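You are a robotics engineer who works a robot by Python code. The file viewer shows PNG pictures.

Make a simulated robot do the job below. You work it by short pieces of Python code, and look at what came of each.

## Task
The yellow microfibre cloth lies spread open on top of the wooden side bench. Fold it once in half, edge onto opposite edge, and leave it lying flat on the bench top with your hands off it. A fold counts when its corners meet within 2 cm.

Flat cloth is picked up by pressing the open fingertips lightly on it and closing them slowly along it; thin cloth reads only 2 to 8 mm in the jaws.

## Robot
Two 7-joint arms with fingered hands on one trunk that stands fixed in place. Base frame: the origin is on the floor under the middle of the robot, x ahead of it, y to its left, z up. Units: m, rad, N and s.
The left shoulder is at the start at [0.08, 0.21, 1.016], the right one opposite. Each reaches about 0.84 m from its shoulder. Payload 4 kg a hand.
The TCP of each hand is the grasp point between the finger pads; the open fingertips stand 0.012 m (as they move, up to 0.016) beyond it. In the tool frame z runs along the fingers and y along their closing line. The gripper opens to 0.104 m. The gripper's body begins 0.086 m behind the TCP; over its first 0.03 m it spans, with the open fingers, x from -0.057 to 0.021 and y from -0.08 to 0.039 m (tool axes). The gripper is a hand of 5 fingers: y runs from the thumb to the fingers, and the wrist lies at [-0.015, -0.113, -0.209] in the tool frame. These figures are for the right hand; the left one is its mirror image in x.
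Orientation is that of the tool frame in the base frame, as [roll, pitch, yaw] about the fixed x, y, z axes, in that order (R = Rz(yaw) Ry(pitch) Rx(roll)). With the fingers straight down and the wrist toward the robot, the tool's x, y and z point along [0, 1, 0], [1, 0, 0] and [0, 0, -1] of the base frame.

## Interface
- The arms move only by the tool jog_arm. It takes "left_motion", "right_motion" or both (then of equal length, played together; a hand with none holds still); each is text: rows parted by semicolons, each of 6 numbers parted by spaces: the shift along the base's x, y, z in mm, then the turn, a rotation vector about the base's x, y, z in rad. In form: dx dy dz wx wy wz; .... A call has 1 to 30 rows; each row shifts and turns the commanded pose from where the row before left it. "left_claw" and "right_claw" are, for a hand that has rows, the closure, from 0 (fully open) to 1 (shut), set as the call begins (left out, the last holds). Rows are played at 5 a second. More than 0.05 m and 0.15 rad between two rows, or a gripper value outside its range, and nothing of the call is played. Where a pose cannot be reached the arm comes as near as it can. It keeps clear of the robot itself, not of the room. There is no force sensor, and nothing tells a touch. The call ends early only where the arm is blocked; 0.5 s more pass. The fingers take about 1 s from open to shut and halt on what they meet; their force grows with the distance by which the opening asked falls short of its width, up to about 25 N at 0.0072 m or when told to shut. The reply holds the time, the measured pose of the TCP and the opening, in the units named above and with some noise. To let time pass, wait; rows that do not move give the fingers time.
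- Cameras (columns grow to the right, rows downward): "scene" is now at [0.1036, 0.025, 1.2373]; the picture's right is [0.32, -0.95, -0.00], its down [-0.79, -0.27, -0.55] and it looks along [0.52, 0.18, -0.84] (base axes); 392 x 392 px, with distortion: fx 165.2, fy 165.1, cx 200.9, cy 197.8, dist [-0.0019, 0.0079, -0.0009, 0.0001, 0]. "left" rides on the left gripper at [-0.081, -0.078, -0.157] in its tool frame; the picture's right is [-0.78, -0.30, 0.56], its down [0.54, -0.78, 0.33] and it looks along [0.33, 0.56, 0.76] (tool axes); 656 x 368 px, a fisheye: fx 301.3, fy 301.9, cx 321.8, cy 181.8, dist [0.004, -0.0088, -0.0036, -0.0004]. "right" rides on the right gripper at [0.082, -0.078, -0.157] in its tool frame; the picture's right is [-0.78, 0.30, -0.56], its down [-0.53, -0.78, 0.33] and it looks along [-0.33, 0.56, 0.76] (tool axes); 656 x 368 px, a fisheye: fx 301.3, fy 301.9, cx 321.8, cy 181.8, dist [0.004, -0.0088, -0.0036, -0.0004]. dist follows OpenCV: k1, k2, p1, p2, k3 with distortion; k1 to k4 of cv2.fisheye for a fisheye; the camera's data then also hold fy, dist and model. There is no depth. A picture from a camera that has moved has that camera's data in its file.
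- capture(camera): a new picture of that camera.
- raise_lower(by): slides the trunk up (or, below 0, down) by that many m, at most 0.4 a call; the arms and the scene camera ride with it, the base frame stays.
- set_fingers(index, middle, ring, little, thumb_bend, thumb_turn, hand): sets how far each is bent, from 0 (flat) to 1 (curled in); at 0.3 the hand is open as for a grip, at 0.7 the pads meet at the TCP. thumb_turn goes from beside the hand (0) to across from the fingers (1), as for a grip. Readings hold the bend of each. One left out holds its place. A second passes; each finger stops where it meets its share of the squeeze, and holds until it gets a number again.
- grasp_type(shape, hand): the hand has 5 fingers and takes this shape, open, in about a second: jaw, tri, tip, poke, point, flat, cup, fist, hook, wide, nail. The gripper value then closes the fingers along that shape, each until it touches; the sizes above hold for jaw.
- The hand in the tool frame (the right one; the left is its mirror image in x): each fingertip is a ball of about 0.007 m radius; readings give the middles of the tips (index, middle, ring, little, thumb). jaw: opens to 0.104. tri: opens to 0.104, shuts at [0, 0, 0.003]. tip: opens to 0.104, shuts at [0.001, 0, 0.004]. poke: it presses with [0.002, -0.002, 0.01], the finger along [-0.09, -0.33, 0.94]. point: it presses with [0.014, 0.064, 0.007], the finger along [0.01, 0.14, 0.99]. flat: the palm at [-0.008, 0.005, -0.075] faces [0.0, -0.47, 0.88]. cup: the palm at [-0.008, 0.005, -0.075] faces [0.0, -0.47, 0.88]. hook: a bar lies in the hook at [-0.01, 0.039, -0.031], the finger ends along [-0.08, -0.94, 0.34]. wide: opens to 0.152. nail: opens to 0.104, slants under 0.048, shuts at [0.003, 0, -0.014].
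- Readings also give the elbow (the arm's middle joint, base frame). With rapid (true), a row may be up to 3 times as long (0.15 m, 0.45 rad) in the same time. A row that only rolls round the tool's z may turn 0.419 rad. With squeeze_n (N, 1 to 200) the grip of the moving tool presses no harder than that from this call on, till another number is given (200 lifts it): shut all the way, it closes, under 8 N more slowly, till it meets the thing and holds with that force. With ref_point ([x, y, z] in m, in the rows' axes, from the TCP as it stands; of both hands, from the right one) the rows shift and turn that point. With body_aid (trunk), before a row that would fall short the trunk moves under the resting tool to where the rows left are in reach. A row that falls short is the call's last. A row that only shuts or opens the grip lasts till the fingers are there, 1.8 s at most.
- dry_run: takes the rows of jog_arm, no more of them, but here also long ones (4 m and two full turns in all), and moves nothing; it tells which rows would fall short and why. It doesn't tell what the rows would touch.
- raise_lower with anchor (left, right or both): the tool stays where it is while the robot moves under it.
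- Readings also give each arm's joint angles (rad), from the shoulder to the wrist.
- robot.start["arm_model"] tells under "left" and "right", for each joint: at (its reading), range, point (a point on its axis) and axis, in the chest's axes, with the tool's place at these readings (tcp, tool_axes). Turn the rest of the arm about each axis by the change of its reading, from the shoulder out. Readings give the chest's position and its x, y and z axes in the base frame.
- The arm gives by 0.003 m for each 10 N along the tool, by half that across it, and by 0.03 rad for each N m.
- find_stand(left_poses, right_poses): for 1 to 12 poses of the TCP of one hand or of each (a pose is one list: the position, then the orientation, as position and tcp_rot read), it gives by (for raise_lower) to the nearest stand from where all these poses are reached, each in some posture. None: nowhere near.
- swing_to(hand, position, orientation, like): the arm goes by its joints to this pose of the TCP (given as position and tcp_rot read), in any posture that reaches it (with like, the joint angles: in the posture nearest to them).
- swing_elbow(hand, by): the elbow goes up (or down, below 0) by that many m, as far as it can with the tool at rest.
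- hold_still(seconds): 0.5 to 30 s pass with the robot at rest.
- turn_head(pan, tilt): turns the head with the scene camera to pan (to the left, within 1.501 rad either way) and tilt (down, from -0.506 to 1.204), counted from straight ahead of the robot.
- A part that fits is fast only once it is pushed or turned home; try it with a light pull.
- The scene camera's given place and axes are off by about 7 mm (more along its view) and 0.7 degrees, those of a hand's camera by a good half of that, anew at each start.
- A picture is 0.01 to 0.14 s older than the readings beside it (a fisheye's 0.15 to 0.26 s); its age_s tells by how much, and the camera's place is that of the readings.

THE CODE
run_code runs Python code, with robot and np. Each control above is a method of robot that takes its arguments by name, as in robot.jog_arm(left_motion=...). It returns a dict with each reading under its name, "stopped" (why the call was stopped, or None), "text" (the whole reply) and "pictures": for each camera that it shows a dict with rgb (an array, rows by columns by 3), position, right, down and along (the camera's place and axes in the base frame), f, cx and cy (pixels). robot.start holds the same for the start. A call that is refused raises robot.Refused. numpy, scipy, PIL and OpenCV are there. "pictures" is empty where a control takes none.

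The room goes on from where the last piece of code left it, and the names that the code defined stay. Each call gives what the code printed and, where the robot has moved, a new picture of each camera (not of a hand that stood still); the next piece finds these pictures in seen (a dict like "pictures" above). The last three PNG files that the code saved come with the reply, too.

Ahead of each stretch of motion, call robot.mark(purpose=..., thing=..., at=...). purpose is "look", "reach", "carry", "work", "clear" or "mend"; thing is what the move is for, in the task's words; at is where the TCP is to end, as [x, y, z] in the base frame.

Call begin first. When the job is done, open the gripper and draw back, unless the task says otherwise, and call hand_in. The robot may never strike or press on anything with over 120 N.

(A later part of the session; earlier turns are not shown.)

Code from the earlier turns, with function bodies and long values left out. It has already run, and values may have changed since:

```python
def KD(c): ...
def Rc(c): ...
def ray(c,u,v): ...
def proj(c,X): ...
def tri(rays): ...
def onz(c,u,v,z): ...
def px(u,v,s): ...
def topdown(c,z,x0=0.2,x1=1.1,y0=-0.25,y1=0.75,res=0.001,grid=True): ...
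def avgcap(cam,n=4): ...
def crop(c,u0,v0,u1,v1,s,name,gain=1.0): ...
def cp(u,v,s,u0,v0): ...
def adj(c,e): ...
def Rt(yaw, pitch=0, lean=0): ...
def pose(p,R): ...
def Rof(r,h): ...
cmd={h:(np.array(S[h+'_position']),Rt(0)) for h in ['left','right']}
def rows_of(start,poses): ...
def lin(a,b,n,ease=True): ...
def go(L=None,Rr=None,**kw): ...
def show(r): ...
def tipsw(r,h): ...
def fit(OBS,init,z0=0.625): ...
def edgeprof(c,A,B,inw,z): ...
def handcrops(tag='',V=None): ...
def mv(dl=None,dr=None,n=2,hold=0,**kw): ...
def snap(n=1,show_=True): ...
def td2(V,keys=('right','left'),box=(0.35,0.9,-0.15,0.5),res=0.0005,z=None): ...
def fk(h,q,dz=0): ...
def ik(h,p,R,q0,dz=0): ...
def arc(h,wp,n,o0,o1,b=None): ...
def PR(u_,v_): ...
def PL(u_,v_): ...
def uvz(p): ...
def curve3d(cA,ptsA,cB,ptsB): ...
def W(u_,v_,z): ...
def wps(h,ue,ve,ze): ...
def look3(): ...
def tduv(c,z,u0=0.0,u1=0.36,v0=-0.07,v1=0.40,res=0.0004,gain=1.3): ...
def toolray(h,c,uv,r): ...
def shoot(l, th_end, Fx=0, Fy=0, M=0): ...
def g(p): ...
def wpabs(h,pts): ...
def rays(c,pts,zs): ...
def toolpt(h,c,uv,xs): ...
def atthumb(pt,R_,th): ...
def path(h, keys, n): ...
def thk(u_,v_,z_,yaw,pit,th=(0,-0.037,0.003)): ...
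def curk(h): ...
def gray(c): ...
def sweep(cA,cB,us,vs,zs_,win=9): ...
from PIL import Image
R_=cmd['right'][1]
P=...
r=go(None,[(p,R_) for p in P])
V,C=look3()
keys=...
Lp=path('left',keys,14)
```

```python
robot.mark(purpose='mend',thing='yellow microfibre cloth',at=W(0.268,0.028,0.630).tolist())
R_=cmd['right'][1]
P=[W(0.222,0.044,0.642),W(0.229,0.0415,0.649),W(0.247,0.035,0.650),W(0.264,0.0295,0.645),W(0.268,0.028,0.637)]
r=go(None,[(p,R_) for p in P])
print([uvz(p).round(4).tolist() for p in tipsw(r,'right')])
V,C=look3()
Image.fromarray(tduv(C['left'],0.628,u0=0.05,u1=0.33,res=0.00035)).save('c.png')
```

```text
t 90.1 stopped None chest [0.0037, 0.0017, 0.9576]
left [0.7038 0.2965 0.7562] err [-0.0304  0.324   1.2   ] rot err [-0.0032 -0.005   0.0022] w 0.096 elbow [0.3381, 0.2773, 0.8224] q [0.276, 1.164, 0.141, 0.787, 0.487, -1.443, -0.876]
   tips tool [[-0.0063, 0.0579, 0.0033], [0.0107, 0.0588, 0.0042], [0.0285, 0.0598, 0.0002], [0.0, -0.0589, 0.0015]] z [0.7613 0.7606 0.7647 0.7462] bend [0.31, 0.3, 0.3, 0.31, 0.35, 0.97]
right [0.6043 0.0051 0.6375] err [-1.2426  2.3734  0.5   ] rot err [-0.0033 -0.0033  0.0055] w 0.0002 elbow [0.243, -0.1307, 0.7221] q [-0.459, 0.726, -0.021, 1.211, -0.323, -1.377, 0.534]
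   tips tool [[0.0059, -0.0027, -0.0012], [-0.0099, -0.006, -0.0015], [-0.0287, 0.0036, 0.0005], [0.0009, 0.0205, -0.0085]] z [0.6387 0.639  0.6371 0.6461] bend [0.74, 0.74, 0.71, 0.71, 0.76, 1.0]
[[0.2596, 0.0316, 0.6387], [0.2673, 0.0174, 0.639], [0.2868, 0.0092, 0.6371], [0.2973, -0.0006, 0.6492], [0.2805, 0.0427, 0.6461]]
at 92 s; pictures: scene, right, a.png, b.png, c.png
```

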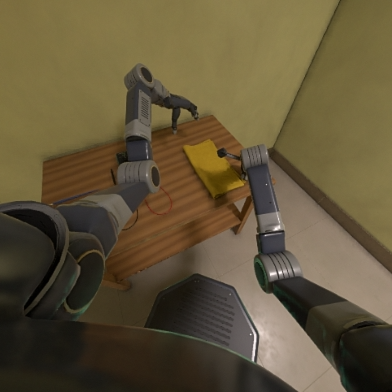

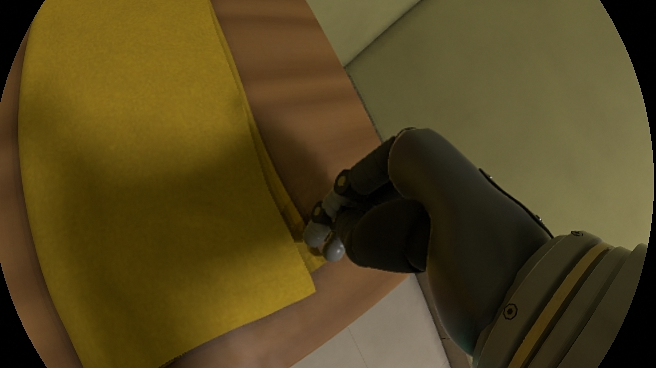

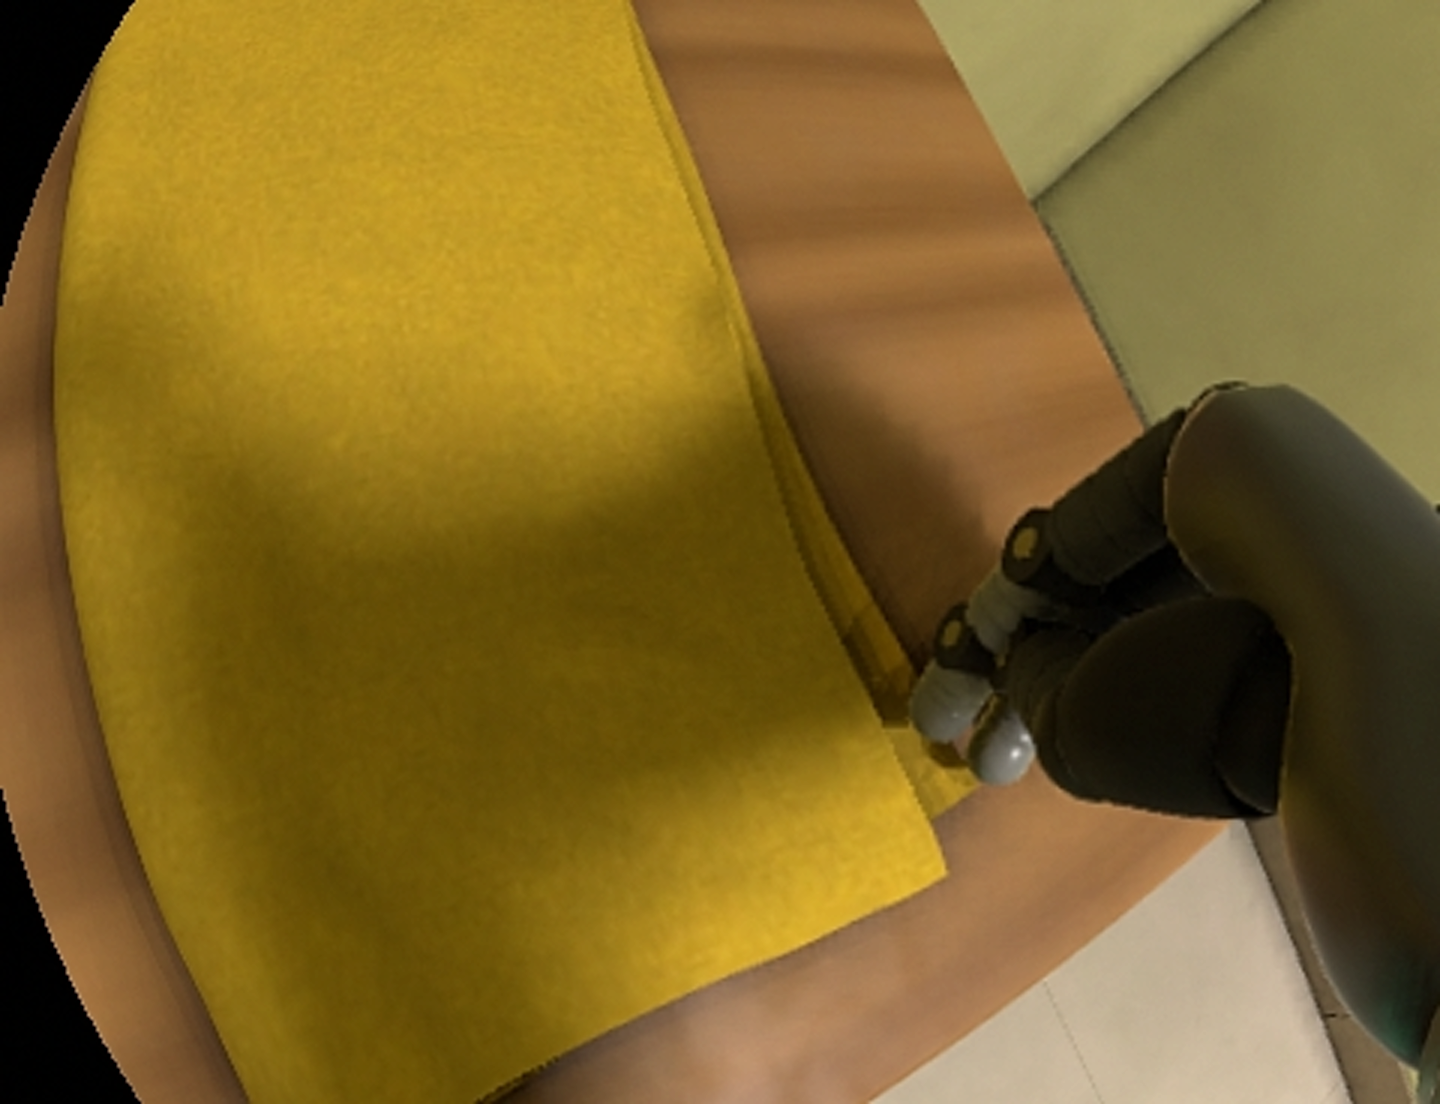

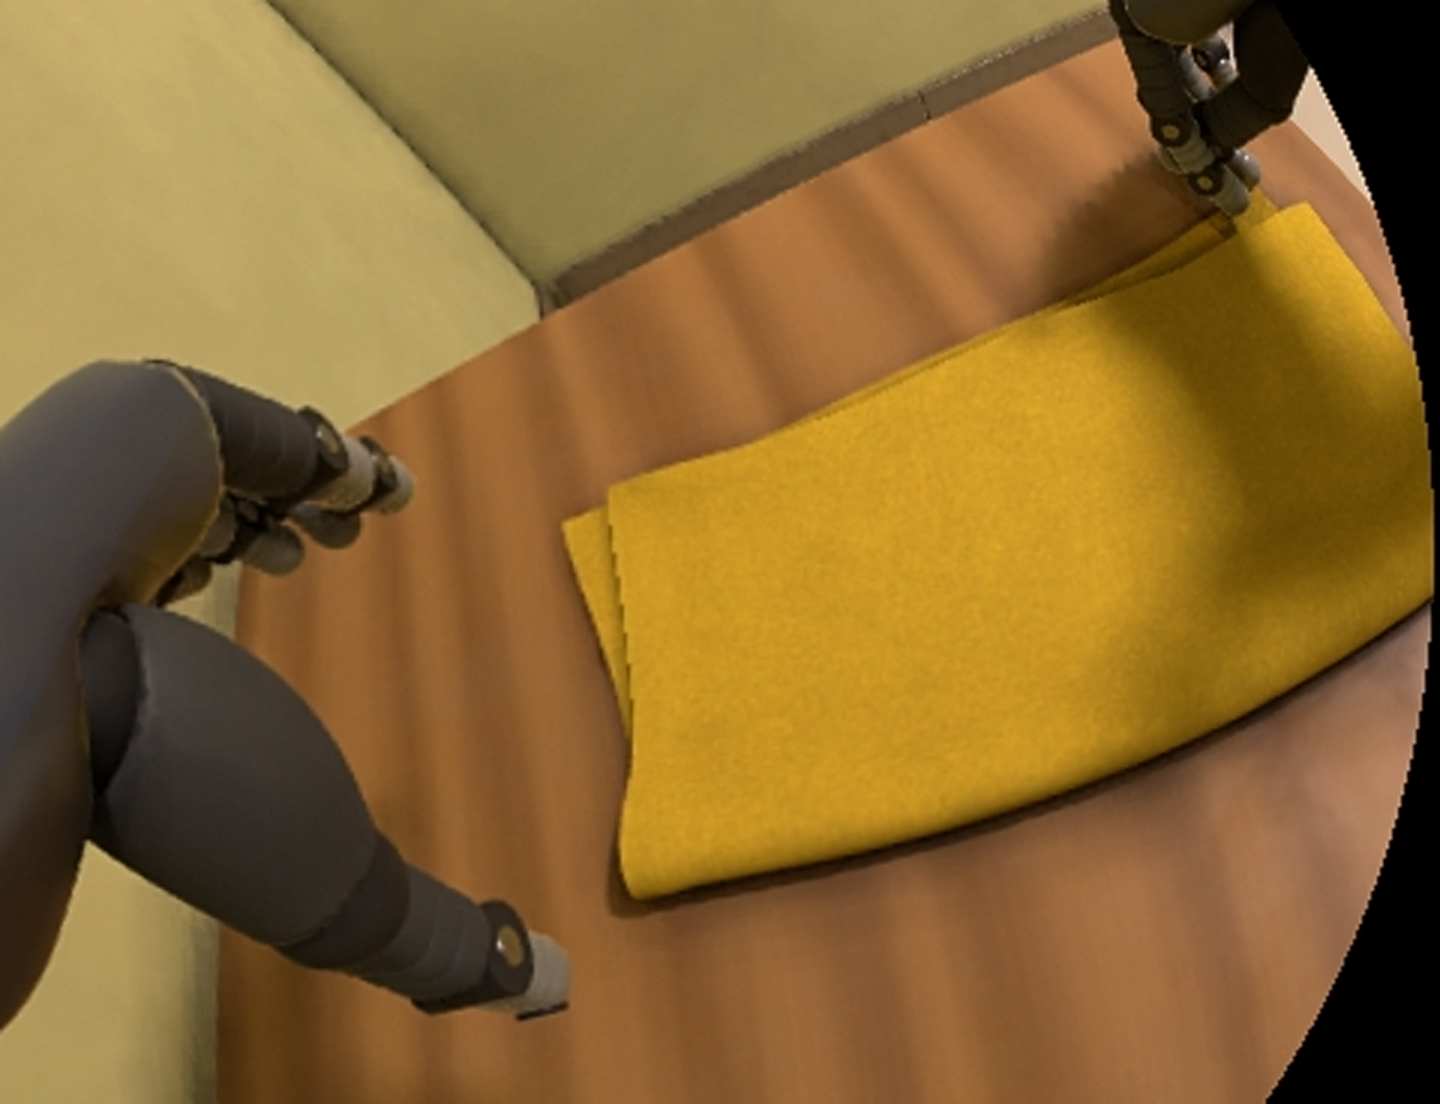

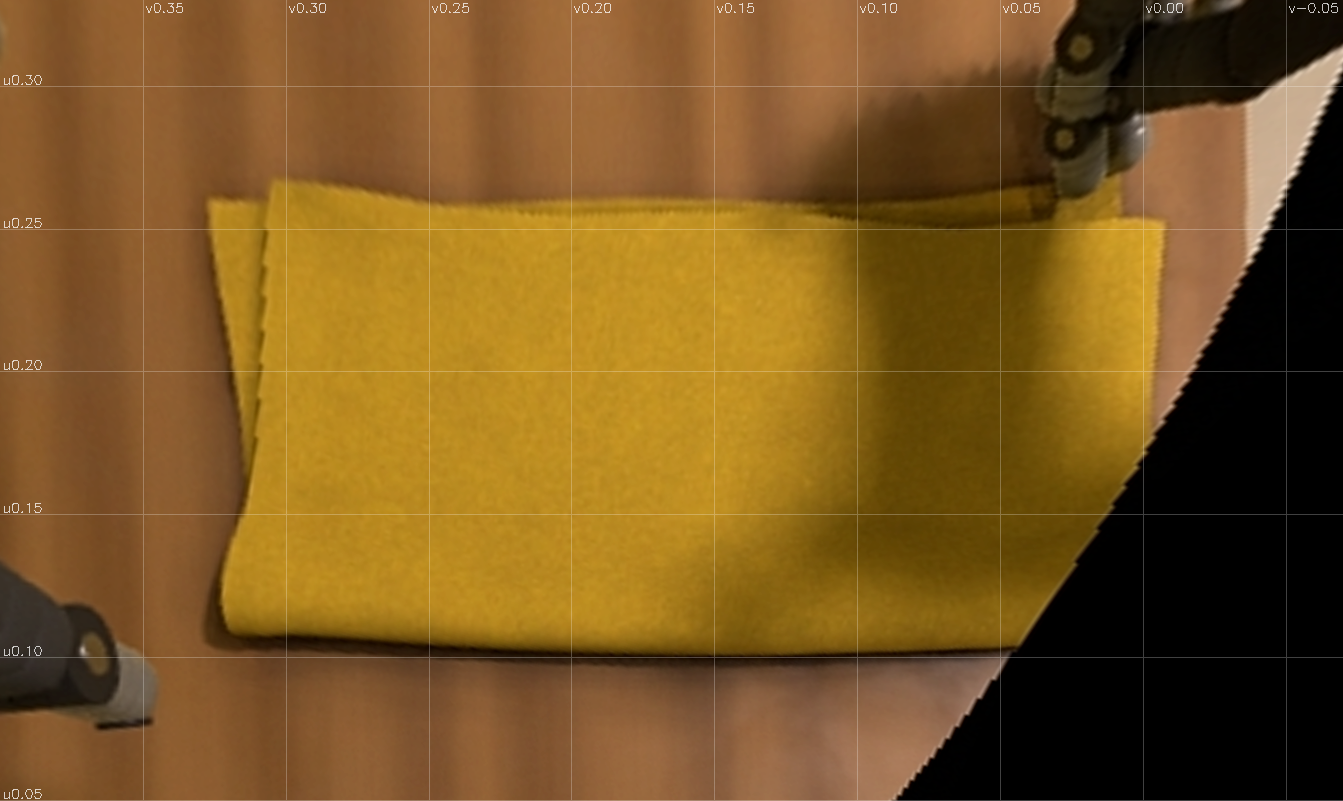

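```python
robot.mark(purpose='mend',thing='yellow microfibre cloth',at=W(0.273,0.292,0.668).tolist())
keys=[curk('left'),thk(0.215,0.288,0.675,-28,26),thk(0.245,0.283,0.645,-27,32)]
Lp=path('left',keys,9)
R_=cmd['right'][1]
P=[W(0.2705,0.0255,0.6355),W(0.271,0.025,0.633),W(0.271,0.025,0.631),W(0.271,0.025,0.6295),W(0.271,0.025,0.628)]
P+= [P[-1]]*(len(Lp)-len(P))
r=go(Lp,[(p,R_) for p in P],left_claw=0.45)
print([uvz(p).round(4).tolist() for p in tipsw(r,'right')])
print([uvz(p).round(4).tolist() for p in tipsw(r,'left')])
V,C=look3()
```

```text
t 95.0 stopped None chest [0.0035, 0.0014, 0.9577]
left [0.7971 0.1849 0.6678] err [ 0.9673 -0.8788  0.6488] rot err [-0.     -0.0001 -0.0016] w 0.0571 elbow [0.3231, 0.2222, 0.7849] q [0.066, 1.011, 0.319, 0.527, 0.815, -0.744, -1.239]
   tips tool [[-0.0062, 0.0355, 0.0041], [0.0106, 0.0361, 0.0038], [0.0281, 0.0376, 0.0008], [-0.0004, -0.0355, 0.0036]] z [0.6831 0.6837 0.687  0.6459] bend [0.48, 0.48, 0.48, 0.48, 0.48, 1.0]
right [ 0.6057 -0.003   0.6284] err [ 0.1574 -1.484   0.4   ] rot err [-0.0015 -0.0055  0.0055] w 0.0002 elbow [0.2408, -0.1328, 0.7199] q [-0.449, 0.709, -0.019, 1.21, -0.319, -1.353, 0.529]
   tips tool [[0.0058, -0.0034, -0.0006], [-0.0099, -0.006, -0.0015], [-0.0282, -0.0008, -0.0001], [-0.0008, 0.0213, -0.0091]] z [0.629  0.6299 0.6285 0.6376] bend [0.74, 0.74, 0.72, 0.72, 0.76, 1.0]
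[[0.2658, 0.0263, 0.629], [0.274, 0.0126, 0.6299], [0.2898, 0.002, 0.6285], [0.2994, -0.0072, 0.6403], [0.2889, 0.0372, 0.6376]]
[[0.3073, 0.2963, 0.6831], [0.3024, 0.3124, 0.6837], [0.2967, 0.3289, 0.687], [0.286, 0.3407, 0.6984], [0.2479, 0.2832, 0.6459]]
at 95 s; pictures: scene, right, left, a.png, b.png, c.png
```

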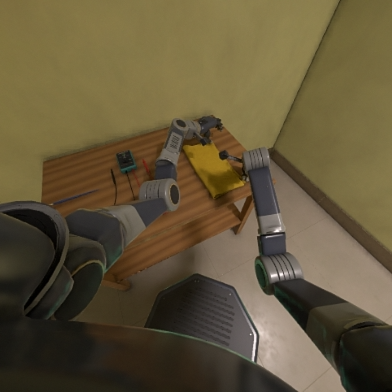

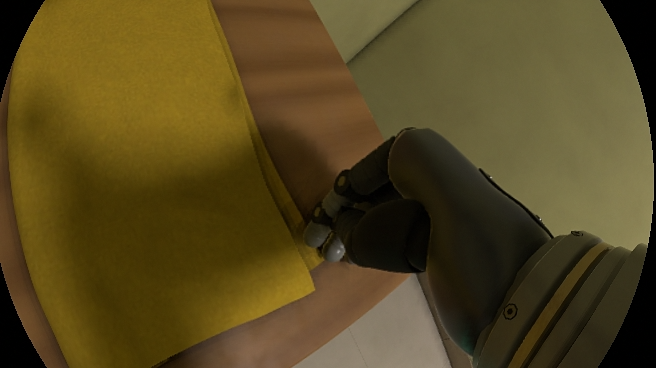

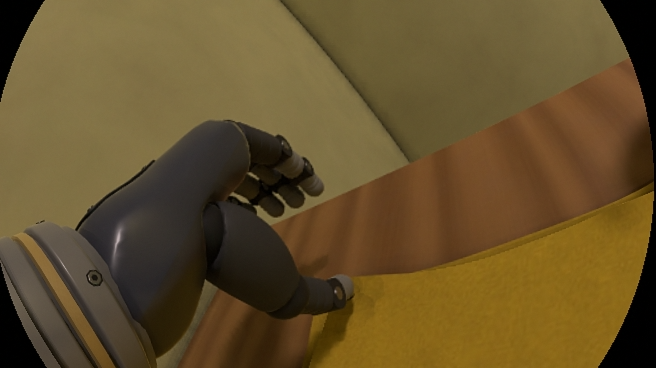

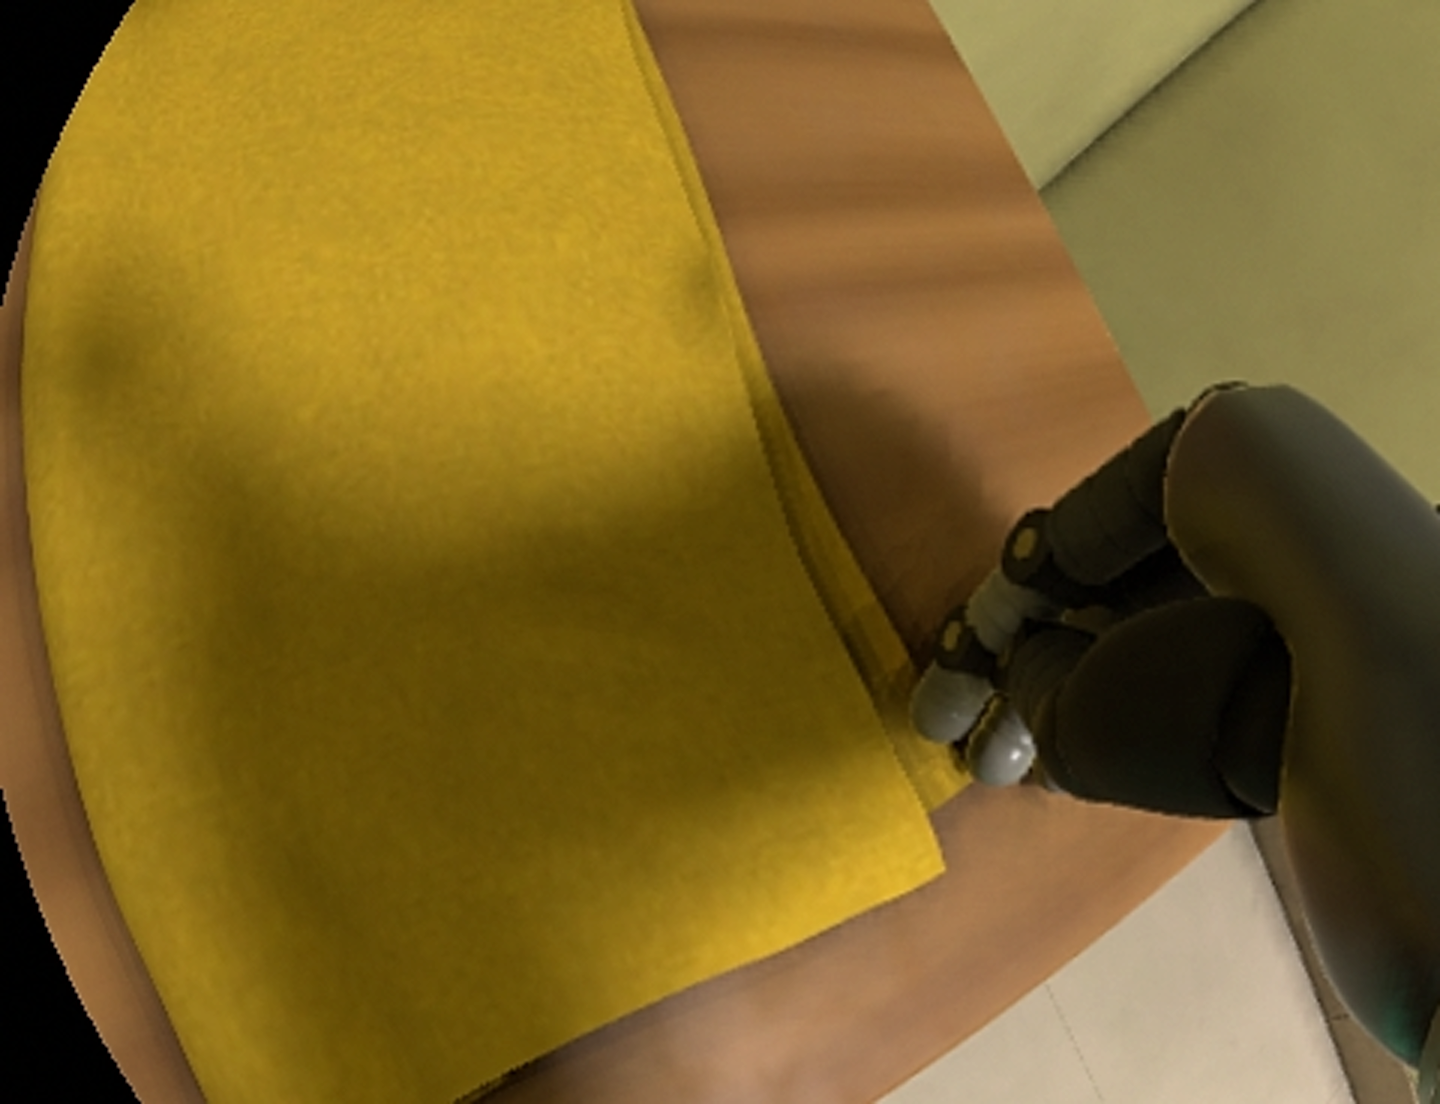

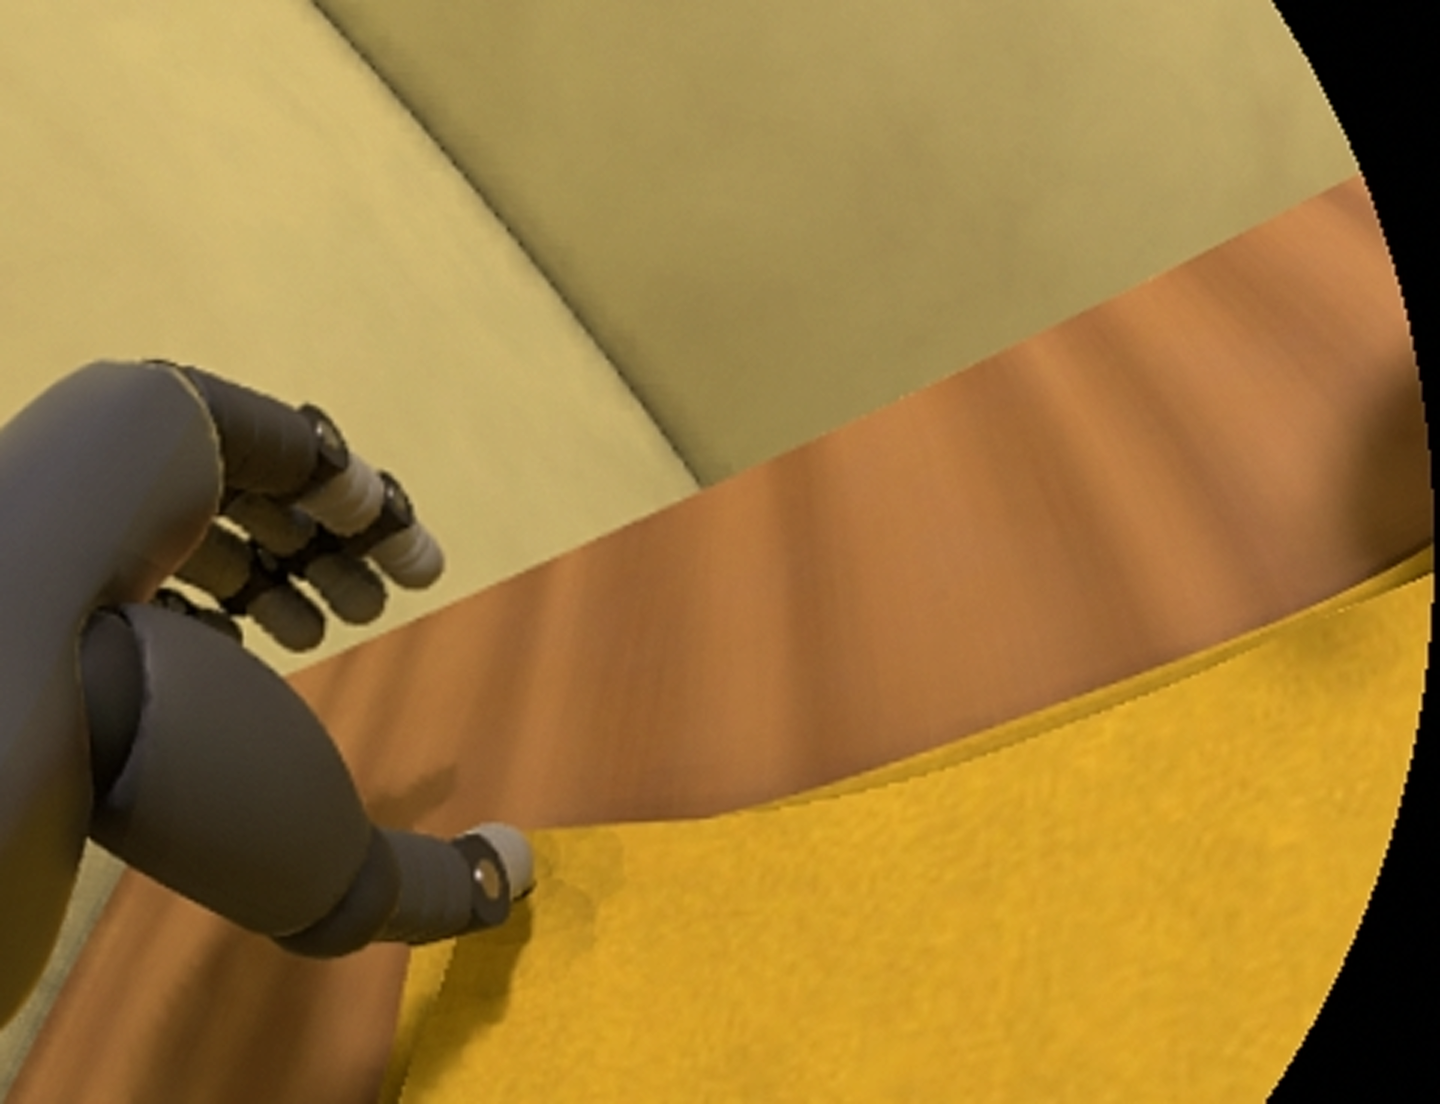

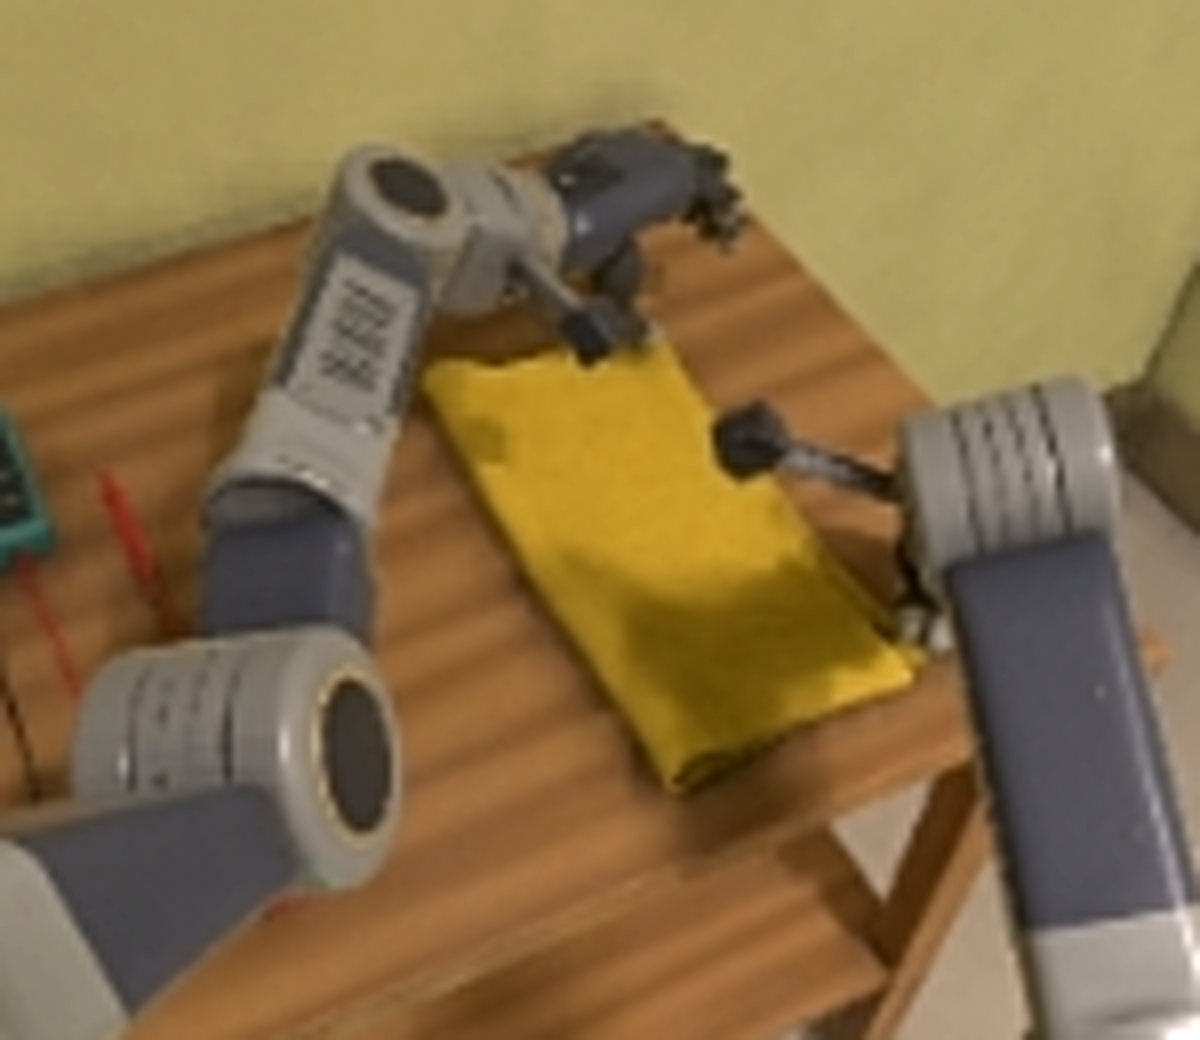

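```python
robot.mark(purpose='mend',thing='yellow microfibre cloth',at=W(0.272,0.304,0.657).tolist())
ks=[thk(0.245,0.283,0.640,-27,32),thk(0.245,0.283,0.6365,-27,32),thk(0.245,0.283,0.6342,-27,32),thk(0.245,0.285,0.6342,-27,32),thk(0.2447,0.288,0.6342,-27,32),thk(0.2444,0.2915,0.6342,-27,32),thk(0.244,0.295,0.6342,-27,32)]
Lp=[(W(*k[:3]),Rt(k[3],k[4])) for k in ks]
R_=cmd['right'][1]
P=[W(0.269,0.025,0.628),W(0.2675,0.025,0.6275),W(0.267,0.025,0.627)]
P+= [P[-1]]*(len(Lp)-len(P))
r=go(Lp,[(p,R_) for p in P])
print([uvz(p).round(4).tolist() for p in tipsw(r,'right')])
print([uvz(p).round(4).tolist() for p in tipsw(r,'left')])
V0,C0=V,C
V,C=look3()
```

```text
t 96.7 stopped None chest [0.0034, 0.0015, 0.9576]
left [0.8046 0.1942 0.6581] err [ 0.6891 -0.7712  1.7488] rot err [-0.0014 -0.0005 -0.0006] w 0.0572 elbow [0.3323, 0.2256, 0.7975] q [0.099, 1.07, 0.34, 0.389, 0.864, -0.712, -1.342]
   tips tool [[-0.0062, 0.0355, 0.0041], [0.0106, 0.0361, 0.0038], [0.0281, 0.0376, 0.0008], [0.0002, -0.0368, 0.0029]] z [0.6735 0.674  0.6774 0.6361] bend [0.48, 0.48, 0.48, 0.48, 0.48, 1.0]
right [0.6027 0.0013 0.6291] err [-0.0142 -0.0124  2.1   ] rot err [-0.0014 -0.0045  0.0035] w 0.0002 elbow [0.2394, -0.1304, 0.7176] q [-0.457, 0.707, -0.023, 1.211, -0.323, -1.354, 0.541]
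   tips tool [[0.0034, -0.0042, -0.0006], [-0.0103, -0.0071, -0.0016], [-0.0282, -0.0008, -0.0001], [-0.0027, 0.0209, -0.0102]] z [0.6297 0.6307 0.6292 0.6394] bend [0.74, 0.75, 0.72, 0.72, 0.76, 1.0]
[[0.2616, 0.0249, 0.6297], [0.2682, 0.0125, 0.6307], [0.2846, 0.0029, 0.6292], [0.2942, -0.0064, 0.641], [0.2847, 0.0364, 0.6394]]
[[0.306, 0.3082, 0.6735], [0.3011, 0.3243, 0.674], [0.2954, 0.3409, 0.6774], [0.2846, 0.3526, 0.6887], [0.2451, 0.2952, 0.6361]]
at 97 s; pictures: scene, right, left, a.png, b.png, c.png
```

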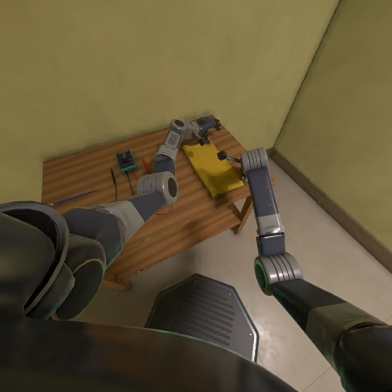

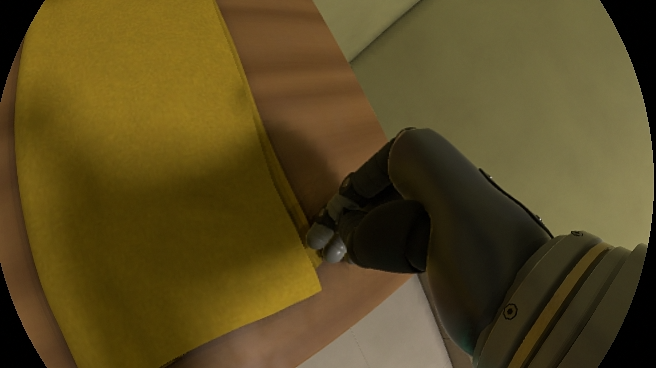

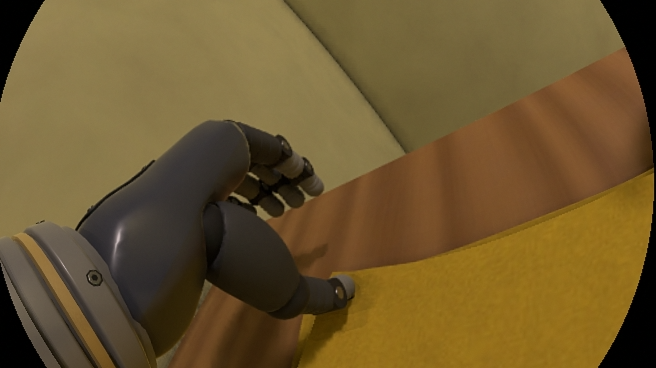

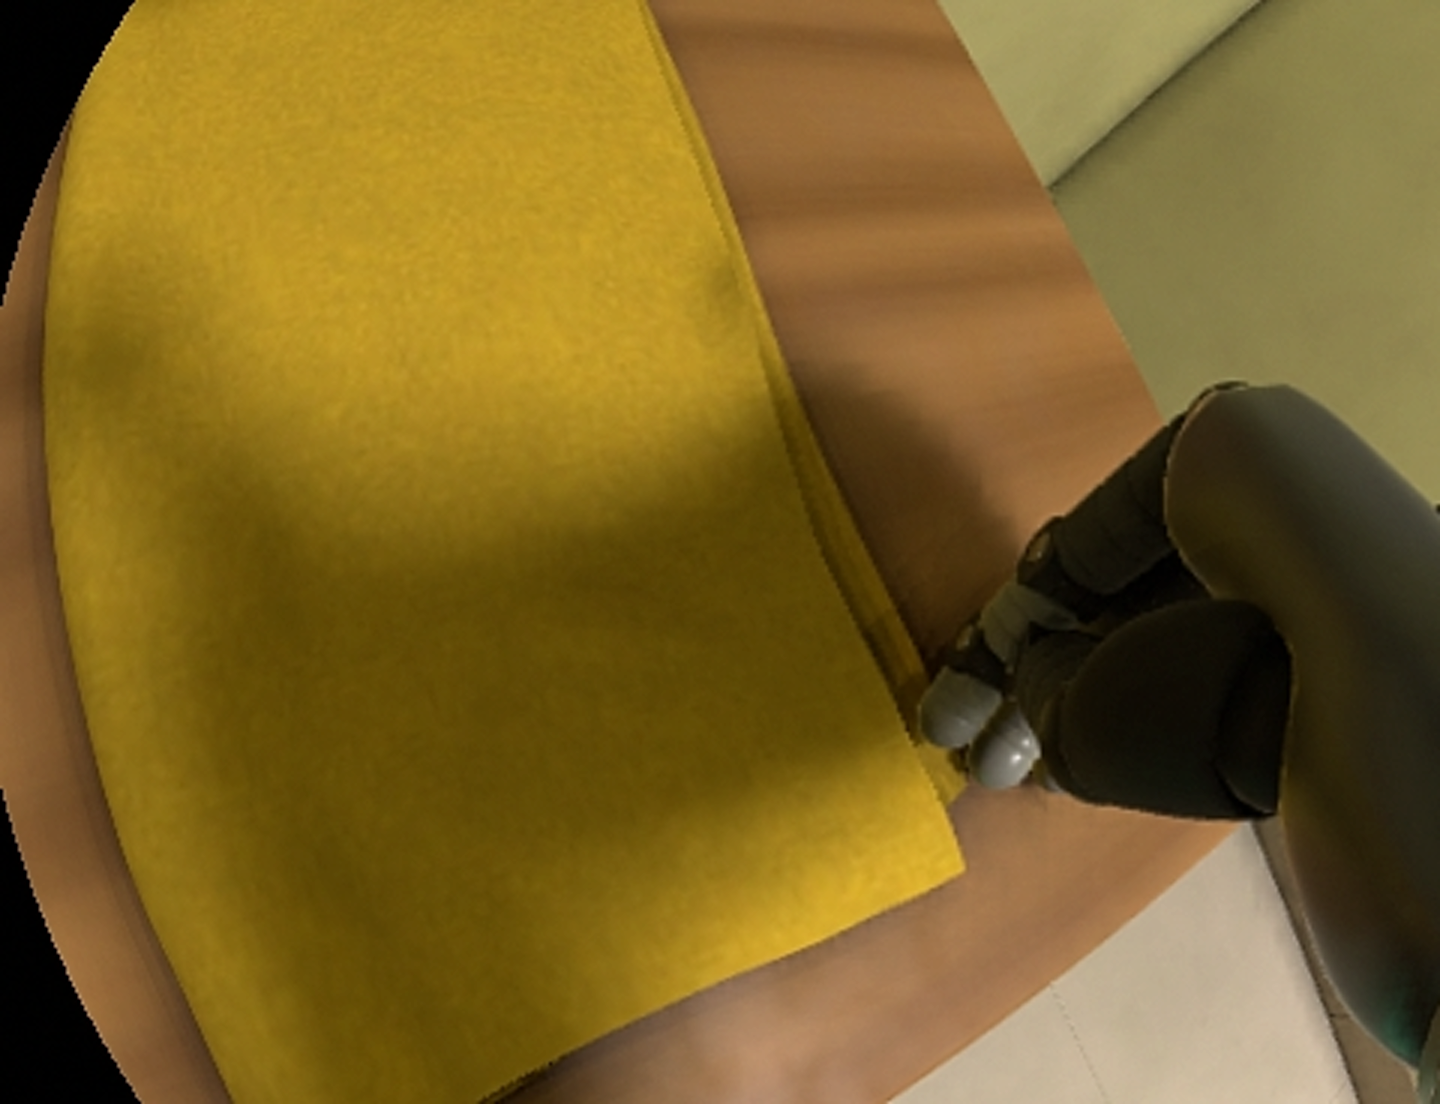

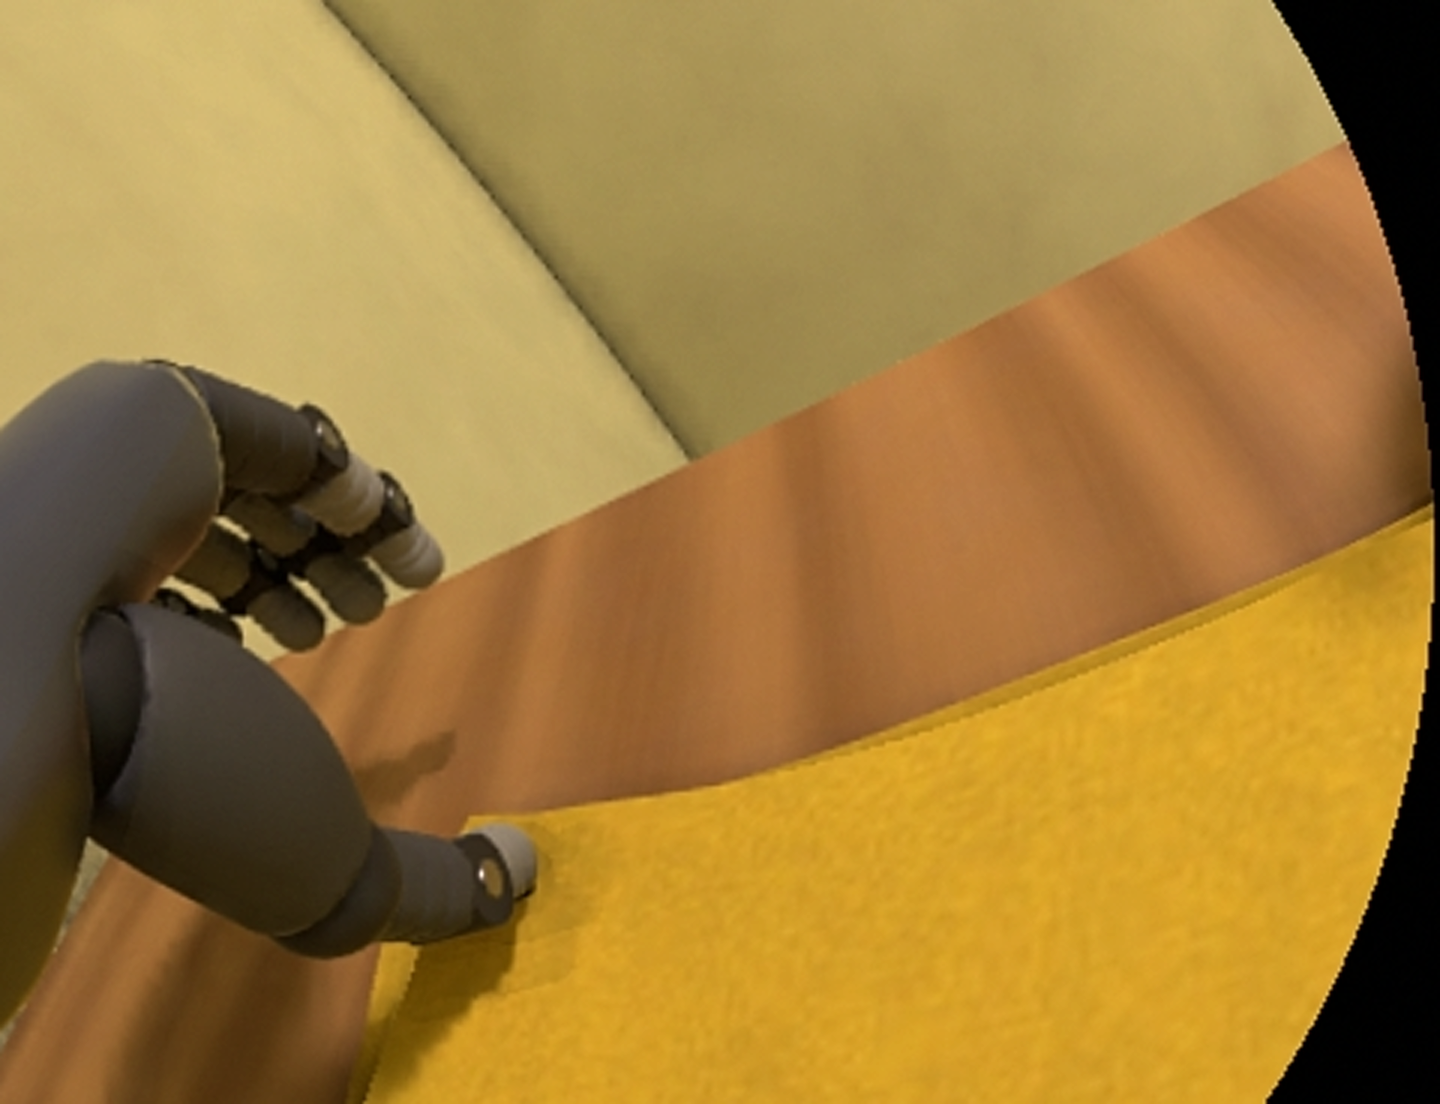

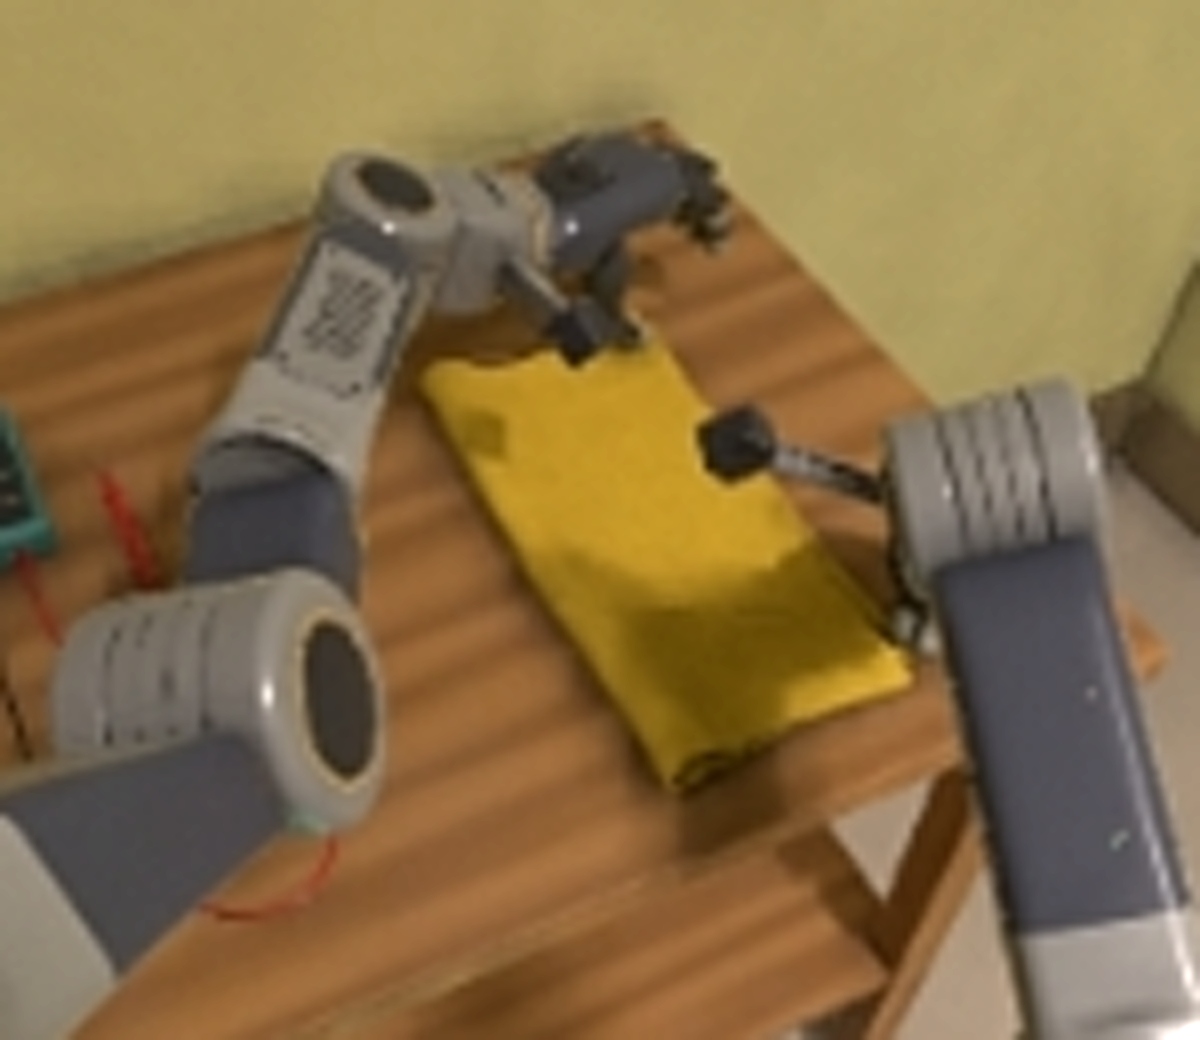

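```python
print('before'); rays(C0['left'],[PL(457,940),PL(411,948),PL(400,1100),PL(383,1100),PL(710,819)],[0.6244,0.628])
print('after'); rays(C['left'],[PL(468,817),PL(418,945),PL(382,945),PL(364,1100),PL(347,1100),PL(735,783)],[0.6244,0.628])
print('near before'); rays(C0['right'],[PR(945,870),PR(928,815)],[0.6244,0.628])
print('near after'); rays(C['right'],[PR(965,870),PR(946,808)],[0.6244,0.628])
a=tduv(C0['left'],0.628,u0=0.15,u1=0.30,v0=0.15,v1=0.36,res=0.0002); b=tduv(C['left'],0.628,u0=0.15,u1=0.30,v0=0.15,v1=0.36,res=0.0002)
Image.fromarray(np.vstack([a,b])).save('a.png')
a=tduv(C0['right'],0.628,u0=0.15,u1=0.30,v0=-0.03,v1=0.18,res=0.0002,gain=1.8); b=tduv(C['right'],0.628,u0=0.15,u1=0.30,v0=-0.03,v1=0.18,res=0.0002,gain=1.8)
Image.fromarray(np.vstack([a,b])).save('b.png')
```

```text
before
   [[0.239, 0.304, 0.624], [0.237, 0.3, 0.628]]
   [[0.238, 0.318, 0.624], [0.236, 0.314, 0.628]]
   [[0.201, 0.305, 0.624], [0.2, 0.301, 0.628]]
   [[0.2, 0.31, 0.624], [0.199, 0.306, 0.628]]
   [[0.259, 0.245, 0.624], [0.256, 0.243, 0.628]]
after
   [[0.268, 0.32, 0.624], [0.265, 0.316, 0.628]]
   [[0.233, 0.322, 0.624], [0.231, 0.318, 0.628]]
   [[0.234, 0.334, 0.624], [0.232, 0.329, 0.628]]
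   [[0.196, 0.322, 0.624], [0.195, 0.317, 0.628]]
   [[0.196, 0.327, 0.624], [0.195, 0.322, 0.628]]
   [[0.259, 0.25, 0.624], [0.256, 0.248, 0.628]]
near before
   [[0.254, -0.006, 0.624], [0.252, -0.005, 0.628]]
   [[0.256, 0.006, 0.624], [0.254, 0.007, 0.628]]
near after
   [[0.252, -0.005, 0.624], [0.25, -0.004, 0.628]]
   [[0.254, 0.009, 0.624], [0.252, 0.01, 0.628]]
at 97 s; pictures: a.png, b.png
```

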